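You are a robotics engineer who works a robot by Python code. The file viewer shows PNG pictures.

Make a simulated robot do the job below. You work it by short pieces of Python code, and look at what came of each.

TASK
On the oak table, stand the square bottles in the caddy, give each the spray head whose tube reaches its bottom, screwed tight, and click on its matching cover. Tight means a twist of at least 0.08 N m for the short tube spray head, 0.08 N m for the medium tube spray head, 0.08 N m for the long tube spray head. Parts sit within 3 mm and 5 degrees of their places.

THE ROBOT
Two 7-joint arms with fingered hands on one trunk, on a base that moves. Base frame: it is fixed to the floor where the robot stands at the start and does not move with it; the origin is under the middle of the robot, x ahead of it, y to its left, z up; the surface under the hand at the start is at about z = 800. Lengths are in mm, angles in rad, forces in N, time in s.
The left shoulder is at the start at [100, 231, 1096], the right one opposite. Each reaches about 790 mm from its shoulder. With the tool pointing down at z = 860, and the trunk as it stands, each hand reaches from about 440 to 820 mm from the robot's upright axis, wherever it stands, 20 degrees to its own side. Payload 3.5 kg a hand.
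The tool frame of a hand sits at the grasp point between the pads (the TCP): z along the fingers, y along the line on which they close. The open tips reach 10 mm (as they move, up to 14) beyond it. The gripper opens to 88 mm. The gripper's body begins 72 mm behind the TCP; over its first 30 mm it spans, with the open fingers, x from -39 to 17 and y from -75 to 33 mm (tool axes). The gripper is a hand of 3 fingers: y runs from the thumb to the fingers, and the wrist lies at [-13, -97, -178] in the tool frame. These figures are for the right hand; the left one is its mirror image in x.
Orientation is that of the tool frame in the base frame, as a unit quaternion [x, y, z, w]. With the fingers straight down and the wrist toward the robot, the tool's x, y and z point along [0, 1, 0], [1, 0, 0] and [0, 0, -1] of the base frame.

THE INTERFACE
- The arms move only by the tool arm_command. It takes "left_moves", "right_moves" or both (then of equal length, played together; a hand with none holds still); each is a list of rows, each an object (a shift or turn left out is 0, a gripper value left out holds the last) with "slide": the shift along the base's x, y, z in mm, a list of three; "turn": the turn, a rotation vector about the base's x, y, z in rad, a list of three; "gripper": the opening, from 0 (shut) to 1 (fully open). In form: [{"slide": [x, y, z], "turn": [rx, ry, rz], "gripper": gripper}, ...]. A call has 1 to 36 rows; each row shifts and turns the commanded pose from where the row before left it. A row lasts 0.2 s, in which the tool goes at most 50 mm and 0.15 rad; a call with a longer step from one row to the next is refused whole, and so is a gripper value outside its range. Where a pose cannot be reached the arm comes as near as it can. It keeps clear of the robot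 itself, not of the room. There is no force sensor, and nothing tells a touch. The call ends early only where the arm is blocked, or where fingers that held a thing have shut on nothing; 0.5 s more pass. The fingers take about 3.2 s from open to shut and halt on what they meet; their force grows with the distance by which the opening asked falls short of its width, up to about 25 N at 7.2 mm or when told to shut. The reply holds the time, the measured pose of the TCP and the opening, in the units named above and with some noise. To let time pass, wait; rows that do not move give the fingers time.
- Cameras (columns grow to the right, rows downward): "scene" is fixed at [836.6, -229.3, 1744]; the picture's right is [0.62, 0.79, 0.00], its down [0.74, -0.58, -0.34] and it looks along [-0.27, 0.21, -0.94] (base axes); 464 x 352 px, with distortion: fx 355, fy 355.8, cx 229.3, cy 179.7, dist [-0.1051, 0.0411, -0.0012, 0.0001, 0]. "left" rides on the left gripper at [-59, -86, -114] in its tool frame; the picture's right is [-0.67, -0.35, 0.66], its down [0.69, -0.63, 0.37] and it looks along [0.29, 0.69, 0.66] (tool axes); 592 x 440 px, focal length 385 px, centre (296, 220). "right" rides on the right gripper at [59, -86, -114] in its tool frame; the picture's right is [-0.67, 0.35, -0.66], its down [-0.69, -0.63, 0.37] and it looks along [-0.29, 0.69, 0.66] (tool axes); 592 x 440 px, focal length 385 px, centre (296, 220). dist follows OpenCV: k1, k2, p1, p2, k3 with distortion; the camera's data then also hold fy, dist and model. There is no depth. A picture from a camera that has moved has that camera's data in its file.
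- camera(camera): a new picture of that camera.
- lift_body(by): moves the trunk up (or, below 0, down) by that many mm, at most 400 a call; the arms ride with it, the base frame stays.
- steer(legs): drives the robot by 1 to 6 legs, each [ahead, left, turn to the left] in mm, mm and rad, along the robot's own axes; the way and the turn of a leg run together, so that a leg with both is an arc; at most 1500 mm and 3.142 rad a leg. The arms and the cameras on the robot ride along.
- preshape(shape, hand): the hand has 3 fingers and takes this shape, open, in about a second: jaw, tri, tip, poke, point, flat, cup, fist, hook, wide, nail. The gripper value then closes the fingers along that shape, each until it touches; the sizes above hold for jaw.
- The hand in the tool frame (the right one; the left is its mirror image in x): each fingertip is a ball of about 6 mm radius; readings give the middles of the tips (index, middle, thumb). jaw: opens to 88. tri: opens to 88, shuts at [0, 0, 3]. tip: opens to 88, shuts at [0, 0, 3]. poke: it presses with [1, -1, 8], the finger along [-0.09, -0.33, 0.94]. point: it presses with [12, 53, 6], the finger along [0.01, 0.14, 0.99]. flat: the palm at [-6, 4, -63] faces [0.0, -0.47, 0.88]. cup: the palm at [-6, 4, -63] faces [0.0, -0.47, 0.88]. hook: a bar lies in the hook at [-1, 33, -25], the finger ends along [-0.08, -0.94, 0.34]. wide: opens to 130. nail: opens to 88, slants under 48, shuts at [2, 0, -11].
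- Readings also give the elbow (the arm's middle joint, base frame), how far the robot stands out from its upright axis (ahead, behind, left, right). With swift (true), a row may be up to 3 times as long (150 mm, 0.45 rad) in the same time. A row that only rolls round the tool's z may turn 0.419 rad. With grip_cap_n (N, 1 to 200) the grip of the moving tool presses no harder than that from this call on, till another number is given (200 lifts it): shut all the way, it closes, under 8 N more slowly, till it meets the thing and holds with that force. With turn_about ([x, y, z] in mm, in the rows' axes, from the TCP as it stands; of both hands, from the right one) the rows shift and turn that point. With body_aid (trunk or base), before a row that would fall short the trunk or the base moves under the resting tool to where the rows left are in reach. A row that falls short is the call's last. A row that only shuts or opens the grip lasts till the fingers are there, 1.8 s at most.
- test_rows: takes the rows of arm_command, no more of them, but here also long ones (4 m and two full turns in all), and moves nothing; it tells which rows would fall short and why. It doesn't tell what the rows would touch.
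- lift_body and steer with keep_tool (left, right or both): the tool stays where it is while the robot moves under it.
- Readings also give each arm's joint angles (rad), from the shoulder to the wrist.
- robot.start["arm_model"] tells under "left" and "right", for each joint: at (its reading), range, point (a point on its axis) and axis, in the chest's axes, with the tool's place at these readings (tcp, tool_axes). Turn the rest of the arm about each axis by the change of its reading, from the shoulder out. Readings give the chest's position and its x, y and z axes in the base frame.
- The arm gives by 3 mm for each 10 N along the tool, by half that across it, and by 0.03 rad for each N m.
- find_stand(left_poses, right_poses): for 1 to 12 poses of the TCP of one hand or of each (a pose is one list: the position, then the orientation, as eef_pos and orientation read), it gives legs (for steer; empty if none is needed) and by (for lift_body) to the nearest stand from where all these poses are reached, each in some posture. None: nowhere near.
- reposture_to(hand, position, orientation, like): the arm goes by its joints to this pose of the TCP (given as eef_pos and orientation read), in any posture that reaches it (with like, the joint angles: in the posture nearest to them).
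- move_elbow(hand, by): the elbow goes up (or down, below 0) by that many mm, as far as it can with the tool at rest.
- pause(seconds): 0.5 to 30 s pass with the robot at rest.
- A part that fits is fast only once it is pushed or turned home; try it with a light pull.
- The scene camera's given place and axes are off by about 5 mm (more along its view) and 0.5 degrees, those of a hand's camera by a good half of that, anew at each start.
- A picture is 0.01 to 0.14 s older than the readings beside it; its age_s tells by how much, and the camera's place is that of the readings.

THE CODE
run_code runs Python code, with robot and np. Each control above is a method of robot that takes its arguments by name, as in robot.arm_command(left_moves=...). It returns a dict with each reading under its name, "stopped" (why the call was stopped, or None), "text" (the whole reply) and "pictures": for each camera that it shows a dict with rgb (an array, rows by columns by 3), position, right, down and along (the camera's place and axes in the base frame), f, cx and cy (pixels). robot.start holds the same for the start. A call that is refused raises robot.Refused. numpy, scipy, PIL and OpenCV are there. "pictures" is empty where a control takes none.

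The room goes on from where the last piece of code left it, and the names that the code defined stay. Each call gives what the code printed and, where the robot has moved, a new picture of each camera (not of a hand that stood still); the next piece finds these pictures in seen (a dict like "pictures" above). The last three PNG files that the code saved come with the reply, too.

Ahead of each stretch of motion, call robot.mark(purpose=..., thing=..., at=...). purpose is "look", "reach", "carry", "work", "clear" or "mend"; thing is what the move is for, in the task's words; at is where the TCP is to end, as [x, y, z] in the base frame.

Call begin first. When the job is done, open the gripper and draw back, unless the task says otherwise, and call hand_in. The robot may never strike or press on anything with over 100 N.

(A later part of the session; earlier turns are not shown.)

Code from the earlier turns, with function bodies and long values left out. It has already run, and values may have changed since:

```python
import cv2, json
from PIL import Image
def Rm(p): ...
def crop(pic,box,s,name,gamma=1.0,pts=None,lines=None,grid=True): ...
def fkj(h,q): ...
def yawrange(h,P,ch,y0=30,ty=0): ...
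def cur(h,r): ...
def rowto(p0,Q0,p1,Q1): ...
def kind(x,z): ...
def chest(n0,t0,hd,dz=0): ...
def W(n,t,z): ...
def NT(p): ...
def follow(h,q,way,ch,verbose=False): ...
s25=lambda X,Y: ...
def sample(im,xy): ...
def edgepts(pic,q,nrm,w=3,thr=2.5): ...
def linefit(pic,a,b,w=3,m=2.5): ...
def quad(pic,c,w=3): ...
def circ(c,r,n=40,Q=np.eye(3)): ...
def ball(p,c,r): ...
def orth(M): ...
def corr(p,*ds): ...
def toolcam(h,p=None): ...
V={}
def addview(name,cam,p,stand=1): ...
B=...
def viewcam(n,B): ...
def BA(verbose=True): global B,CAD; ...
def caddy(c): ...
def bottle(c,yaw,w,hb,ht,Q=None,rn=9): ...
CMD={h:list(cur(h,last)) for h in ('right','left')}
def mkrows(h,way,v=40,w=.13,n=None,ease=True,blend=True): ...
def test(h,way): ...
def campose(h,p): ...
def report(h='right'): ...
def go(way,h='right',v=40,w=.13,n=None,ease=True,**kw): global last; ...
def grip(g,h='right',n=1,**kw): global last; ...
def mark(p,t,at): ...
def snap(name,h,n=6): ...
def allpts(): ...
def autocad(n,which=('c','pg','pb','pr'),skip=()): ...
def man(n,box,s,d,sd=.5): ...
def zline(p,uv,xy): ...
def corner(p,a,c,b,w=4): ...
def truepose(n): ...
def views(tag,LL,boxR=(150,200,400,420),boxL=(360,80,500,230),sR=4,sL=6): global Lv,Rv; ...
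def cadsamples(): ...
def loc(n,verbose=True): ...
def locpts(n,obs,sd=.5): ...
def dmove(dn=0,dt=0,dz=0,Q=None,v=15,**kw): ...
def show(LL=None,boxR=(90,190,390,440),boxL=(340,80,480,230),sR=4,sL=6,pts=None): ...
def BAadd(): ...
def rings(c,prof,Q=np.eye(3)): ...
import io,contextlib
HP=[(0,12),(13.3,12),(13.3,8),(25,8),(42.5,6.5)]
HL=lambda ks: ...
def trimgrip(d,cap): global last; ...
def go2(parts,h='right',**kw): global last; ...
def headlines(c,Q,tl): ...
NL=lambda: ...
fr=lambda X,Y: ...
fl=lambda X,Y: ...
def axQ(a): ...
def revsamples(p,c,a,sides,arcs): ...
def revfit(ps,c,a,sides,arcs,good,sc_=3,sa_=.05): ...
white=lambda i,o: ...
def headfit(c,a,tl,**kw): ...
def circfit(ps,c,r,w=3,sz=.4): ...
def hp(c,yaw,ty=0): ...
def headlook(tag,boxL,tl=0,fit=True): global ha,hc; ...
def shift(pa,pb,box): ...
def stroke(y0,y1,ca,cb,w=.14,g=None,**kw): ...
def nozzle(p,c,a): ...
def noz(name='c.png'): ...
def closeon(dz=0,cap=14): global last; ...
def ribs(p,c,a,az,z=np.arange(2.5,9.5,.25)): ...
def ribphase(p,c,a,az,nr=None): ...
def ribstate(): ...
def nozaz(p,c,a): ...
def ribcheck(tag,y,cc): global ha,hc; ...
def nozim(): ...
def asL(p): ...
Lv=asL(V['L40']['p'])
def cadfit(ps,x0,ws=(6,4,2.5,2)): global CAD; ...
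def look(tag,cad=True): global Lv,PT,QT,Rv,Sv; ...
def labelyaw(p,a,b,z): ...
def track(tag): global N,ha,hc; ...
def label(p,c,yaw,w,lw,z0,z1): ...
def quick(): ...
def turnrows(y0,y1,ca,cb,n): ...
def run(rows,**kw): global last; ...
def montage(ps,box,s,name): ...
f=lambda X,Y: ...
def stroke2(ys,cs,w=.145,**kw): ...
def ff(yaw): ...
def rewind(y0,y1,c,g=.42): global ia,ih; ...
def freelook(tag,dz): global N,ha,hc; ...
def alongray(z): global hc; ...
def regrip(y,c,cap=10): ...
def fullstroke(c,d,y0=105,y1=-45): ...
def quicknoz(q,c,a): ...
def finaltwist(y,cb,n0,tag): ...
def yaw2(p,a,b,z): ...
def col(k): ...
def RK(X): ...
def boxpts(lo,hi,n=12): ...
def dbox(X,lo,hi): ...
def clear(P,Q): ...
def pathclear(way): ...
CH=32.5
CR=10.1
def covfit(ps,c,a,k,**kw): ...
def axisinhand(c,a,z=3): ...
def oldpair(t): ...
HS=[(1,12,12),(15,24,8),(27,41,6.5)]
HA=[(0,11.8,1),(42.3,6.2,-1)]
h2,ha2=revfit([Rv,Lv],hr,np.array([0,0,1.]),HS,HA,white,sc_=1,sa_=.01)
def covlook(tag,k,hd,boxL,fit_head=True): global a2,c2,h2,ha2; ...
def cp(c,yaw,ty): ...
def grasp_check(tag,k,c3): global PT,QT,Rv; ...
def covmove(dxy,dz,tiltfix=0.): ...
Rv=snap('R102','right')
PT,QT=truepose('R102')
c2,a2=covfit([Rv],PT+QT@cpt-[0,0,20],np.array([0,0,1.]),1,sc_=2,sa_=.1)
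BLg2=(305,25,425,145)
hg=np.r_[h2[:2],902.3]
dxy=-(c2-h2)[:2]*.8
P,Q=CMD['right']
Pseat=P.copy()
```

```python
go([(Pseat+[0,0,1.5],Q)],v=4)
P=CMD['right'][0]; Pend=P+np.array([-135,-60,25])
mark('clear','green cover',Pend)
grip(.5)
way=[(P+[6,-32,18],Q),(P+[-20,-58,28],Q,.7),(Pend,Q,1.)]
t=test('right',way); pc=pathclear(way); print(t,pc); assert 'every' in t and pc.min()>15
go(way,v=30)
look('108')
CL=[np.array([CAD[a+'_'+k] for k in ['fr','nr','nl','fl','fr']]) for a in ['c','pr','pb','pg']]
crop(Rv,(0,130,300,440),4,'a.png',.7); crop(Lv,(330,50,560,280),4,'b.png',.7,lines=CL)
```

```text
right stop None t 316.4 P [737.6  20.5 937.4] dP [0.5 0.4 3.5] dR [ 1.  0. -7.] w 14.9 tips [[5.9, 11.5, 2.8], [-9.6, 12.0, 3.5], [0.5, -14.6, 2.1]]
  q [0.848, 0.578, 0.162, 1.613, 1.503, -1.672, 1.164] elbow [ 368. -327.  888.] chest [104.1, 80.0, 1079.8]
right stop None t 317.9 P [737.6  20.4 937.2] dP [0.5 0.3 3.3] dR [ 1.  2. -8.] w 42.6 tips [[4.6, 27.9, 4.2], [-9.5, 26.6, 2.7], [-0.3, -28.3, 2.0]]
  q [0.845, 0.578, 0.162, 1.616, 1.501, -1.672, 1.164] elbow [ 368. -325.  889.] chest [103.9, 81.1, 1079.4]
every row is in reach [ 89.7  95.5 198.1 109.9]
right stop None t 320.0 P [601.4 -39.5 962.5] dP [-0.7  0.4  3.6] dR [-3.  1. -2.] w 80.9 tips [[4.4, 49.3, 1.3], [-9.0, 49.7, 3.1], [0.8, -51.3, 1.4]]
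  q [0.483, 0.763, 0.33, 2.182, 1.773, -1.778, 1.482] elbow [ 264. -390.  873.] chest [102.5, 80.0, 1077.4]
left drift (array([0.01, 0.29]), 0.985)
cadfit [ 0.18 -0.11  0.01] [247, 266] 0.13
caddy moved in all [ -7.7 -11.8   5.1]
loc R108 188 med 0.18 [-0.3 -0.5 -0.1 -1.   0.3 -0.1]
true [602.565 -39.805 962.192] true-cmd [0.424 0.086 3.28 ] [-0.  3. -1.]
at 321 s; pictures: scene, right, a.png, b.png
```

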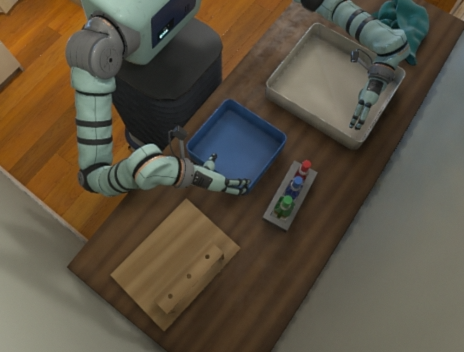

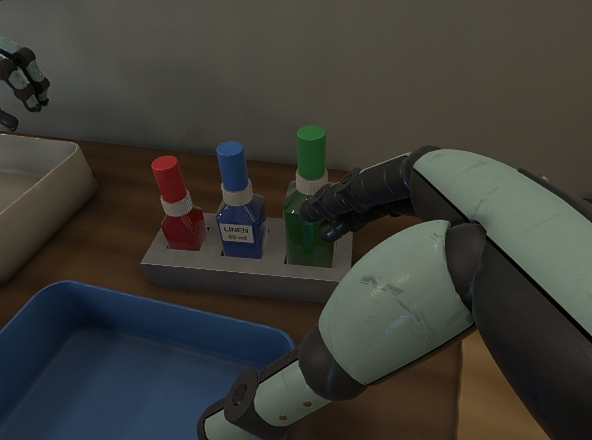

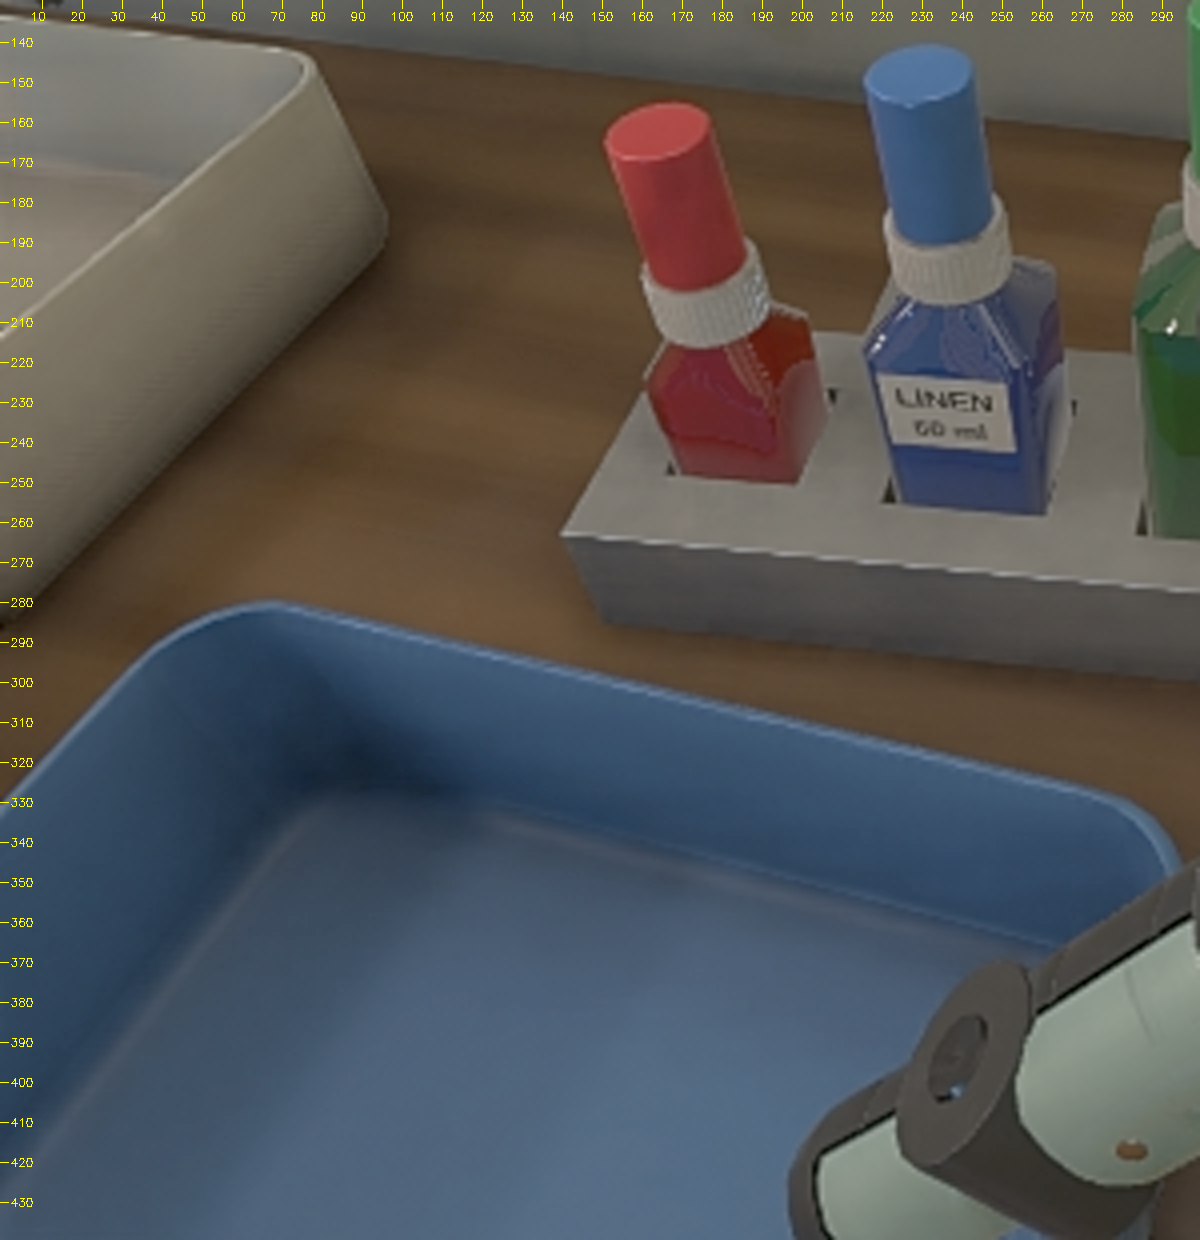

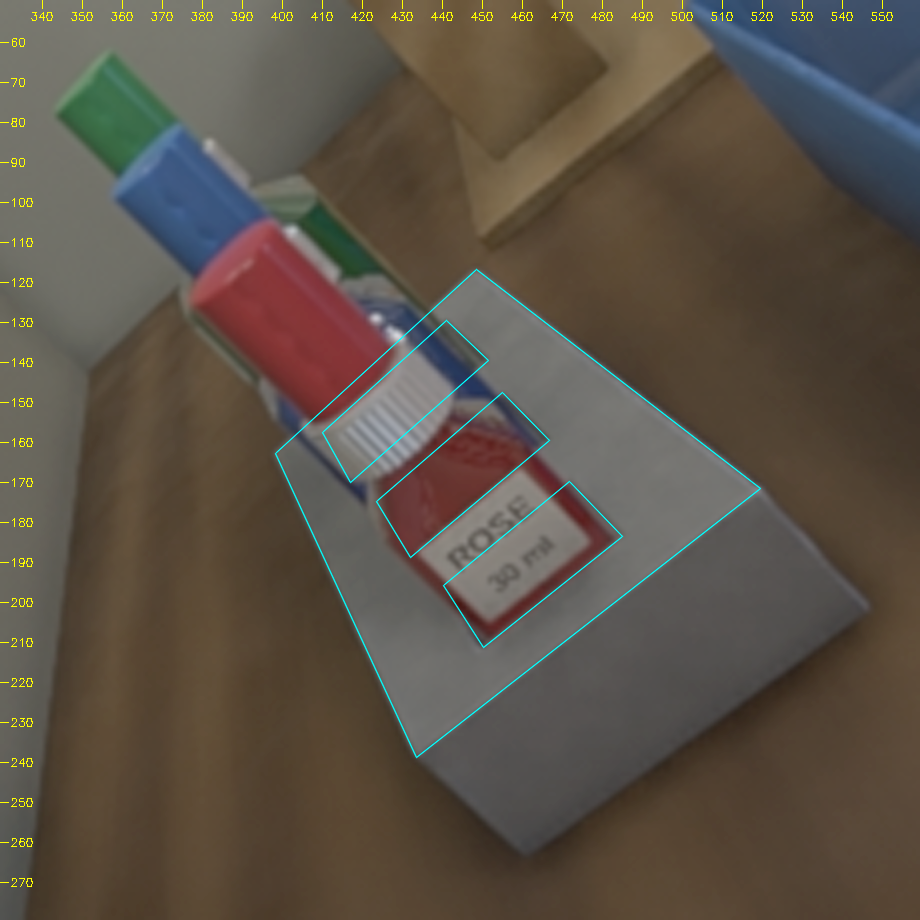

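```python
LL=[]
for nm,k,key,z in [('red',0,'pr',869.6),('blue',2,'pb',885.7),('green',1,'pg',901.8)]:
    with contextlib.redirect_stdout(io.StringIO()):
        c,a=covfit([Rv,Lv],np.r_[CAD[key][:2],z+14],np.array([0,0,1.]),k,sc_=1.5,sa_=.03)
        h,_=revfit([Rv],np.r_[c[:2],z],np.array([0,0,1.]),HS[:1],HA[:1],white,sc_=.7,sa_=.005)
    print(nm,'cover-pocket',(c-CAD[key])[:2].round(1),'cover z',c[2].round(1),'cover-head',(c-h).round(1),'tilt',np.degrees(a[:2]).round(1))
    LL+=rings(c,[(0,CR),(CH,CR)],axQ(a))
l=linefit(Rv,(223,240.3),(253,242.2),2); print('blue yaw',yaw2(Rv,l[0],l[1],845))
l=linefit(Rv,(219.5,223),(251,224.7),2); print('blue yaw',yaw2(Rv,l[0],l[1],861))
l=linefit(Lv,(452,204.3),(477,184.5),2); print('red yaw',yaw2(Lv,l[0],l[1],836))
crop(Rv,(140,115,360,300),6,'a.png',.7)
s0=robot.start['pictures']['scene']['rgb']; Image.fromarray(cv2.resize(np.hstack([s0,Sv['rgb'].astype(np.uint8)]),None,fx=2,fy=2,interpolation=cv2.INTER_CUBIC)).save('b.png')
crop(Rv,(270,170,350,280),9,'c.png',.6,lines=bottle([*CAD['pg'][:2],808.3],B['cad'][2],40,80,104))
```

```text
red cover-pocket [-0.4 -0.4] cover z 883.8 cover-head [ 0.2 -0.  14.1] tilt [0.7 1.3]
blue cover-pocket [ 0.6 -1.1] cover z 899.9 cover-head [ 0.4 -0.1 14. ] tilt [-0.1  1.2]
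green cover-pocket [ 0.9 -0.3] cover z 914.9 cover-head [ 0.3  0.5 13.3] tilt [ 1.1 -1. ]
blue yaw -0.31271551598212
blue yaw 0.011345025798732422
red yaw -0.7750021057486762
at 321 s; pictures: a.png, b.png, c.png
```

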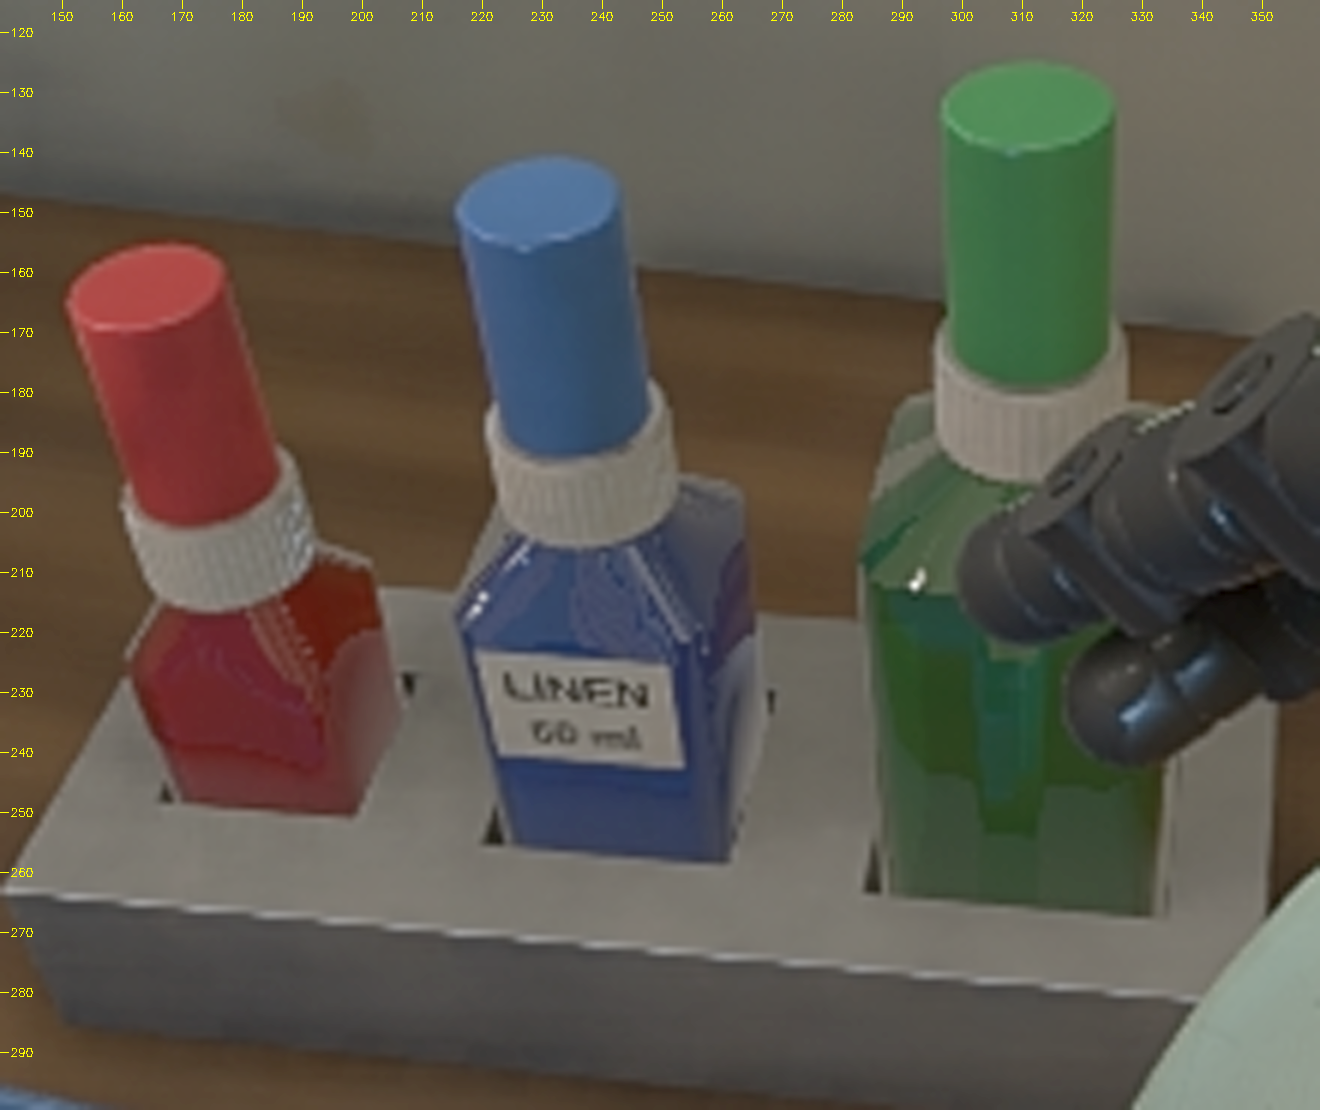

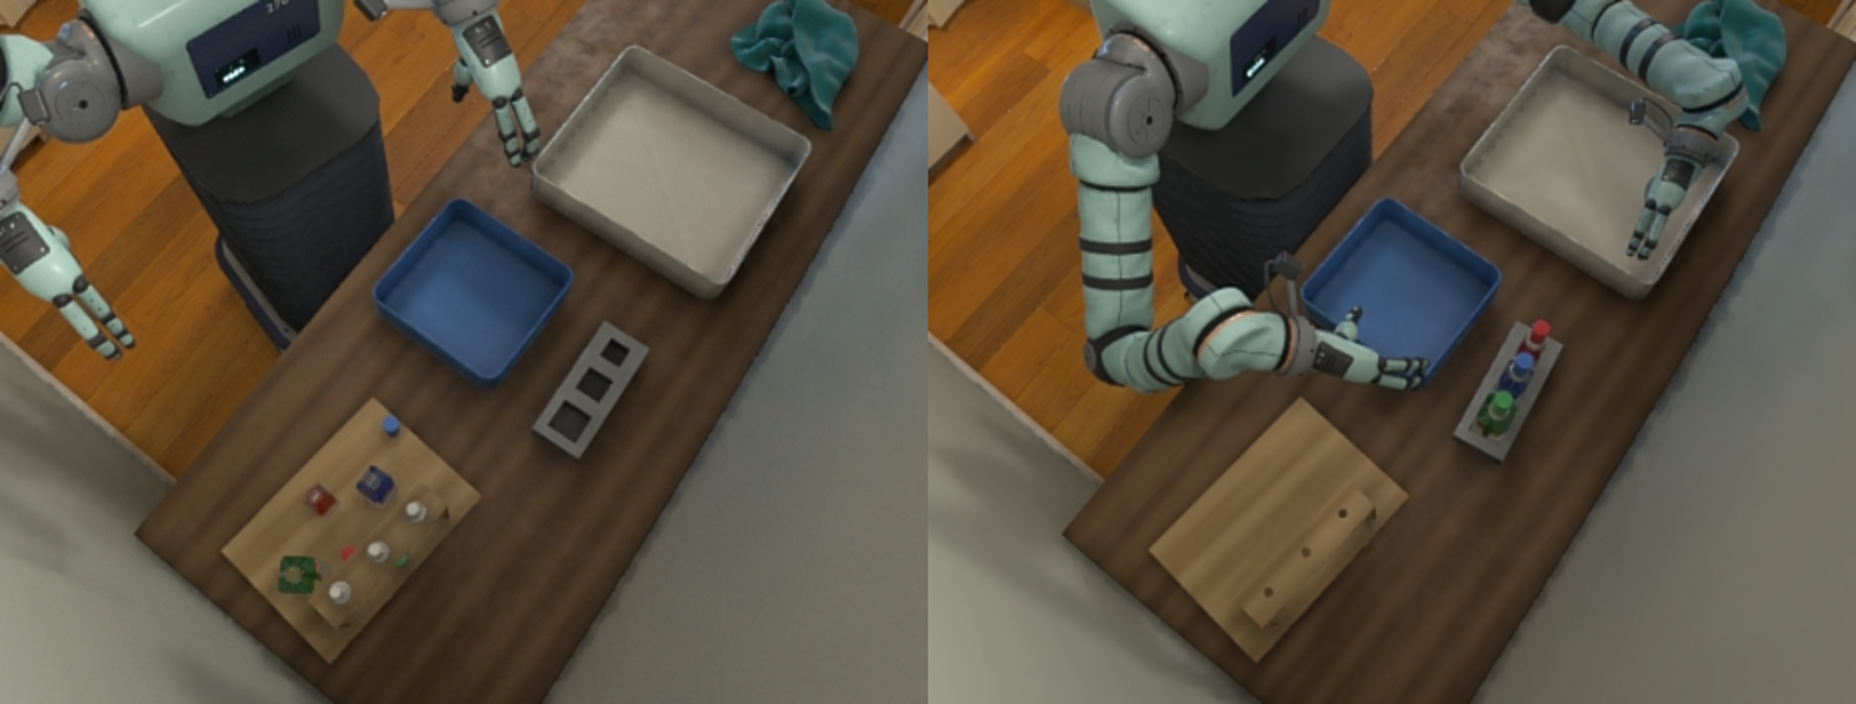

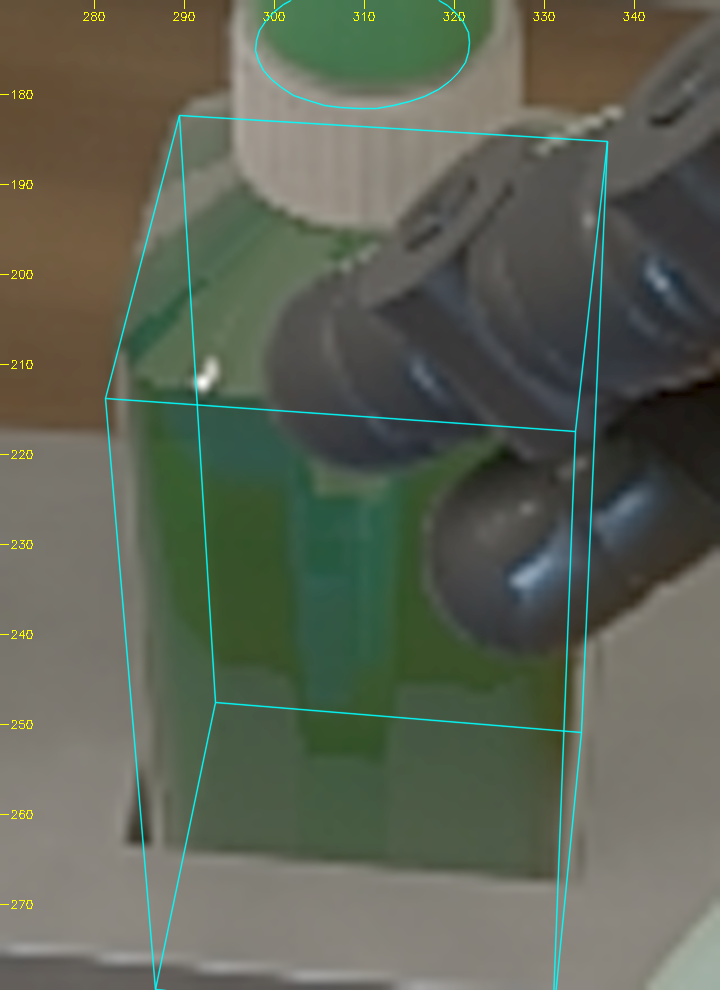

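```python
p7=viewcam('R107',B); l=linefit(p7,(250,396.5),(316,404),3); print('green yaw',yaw2(p7,l[0],l[1],893))
l=linefit(Rv,(287,212.3),(298.5,213.3),2,1); print('green yaw now',yaw2(Rv,l[0],l[1],889) if l else None, yaw2(Rv,(291,180.3),(329,181.9),889))
PL,QL=CMD['left']; Pe=PL+np.array([-90,-10,70])
way=[(PL+[-15,0,35],QL,.5),(Pe,QL,1.)]
t=test('left',way); print(t); assert 'every' in t
mark('clear','caddy',Pe)
go(way,h='left',v=30)
```

```text
green yaw -0.09135909527338981
green yaw now -4.444862691114849 1.5163775758617248
every row is in reach
left stop None t 324.3 P [596.  295.4 994.1] dP [-1.5  1.5 -0.9] dR [5. 1. 1.] w 87.6 tips [[-5.2, 48.9, 1.7], [9.2, 50.2, 3.4], [-0.3, -49.8, 0.7]]
  q [1.154, 0.845, -0.464, 1.613, 2.185, -1.232, -0.298] elbow [418. 445. 986.] chest [102.5, 80.3, 1077.4]
at 324 s; pictures: scene, left
```

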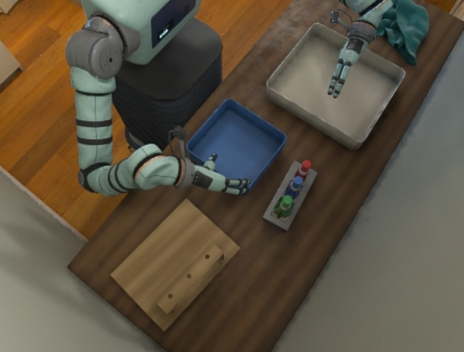

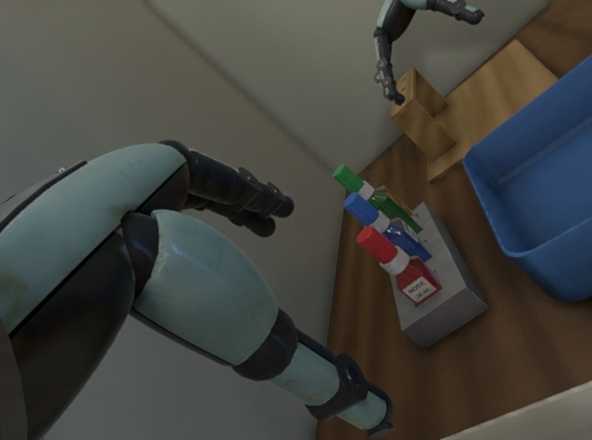

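Request:
hand_in()

```text
Handed in.
```

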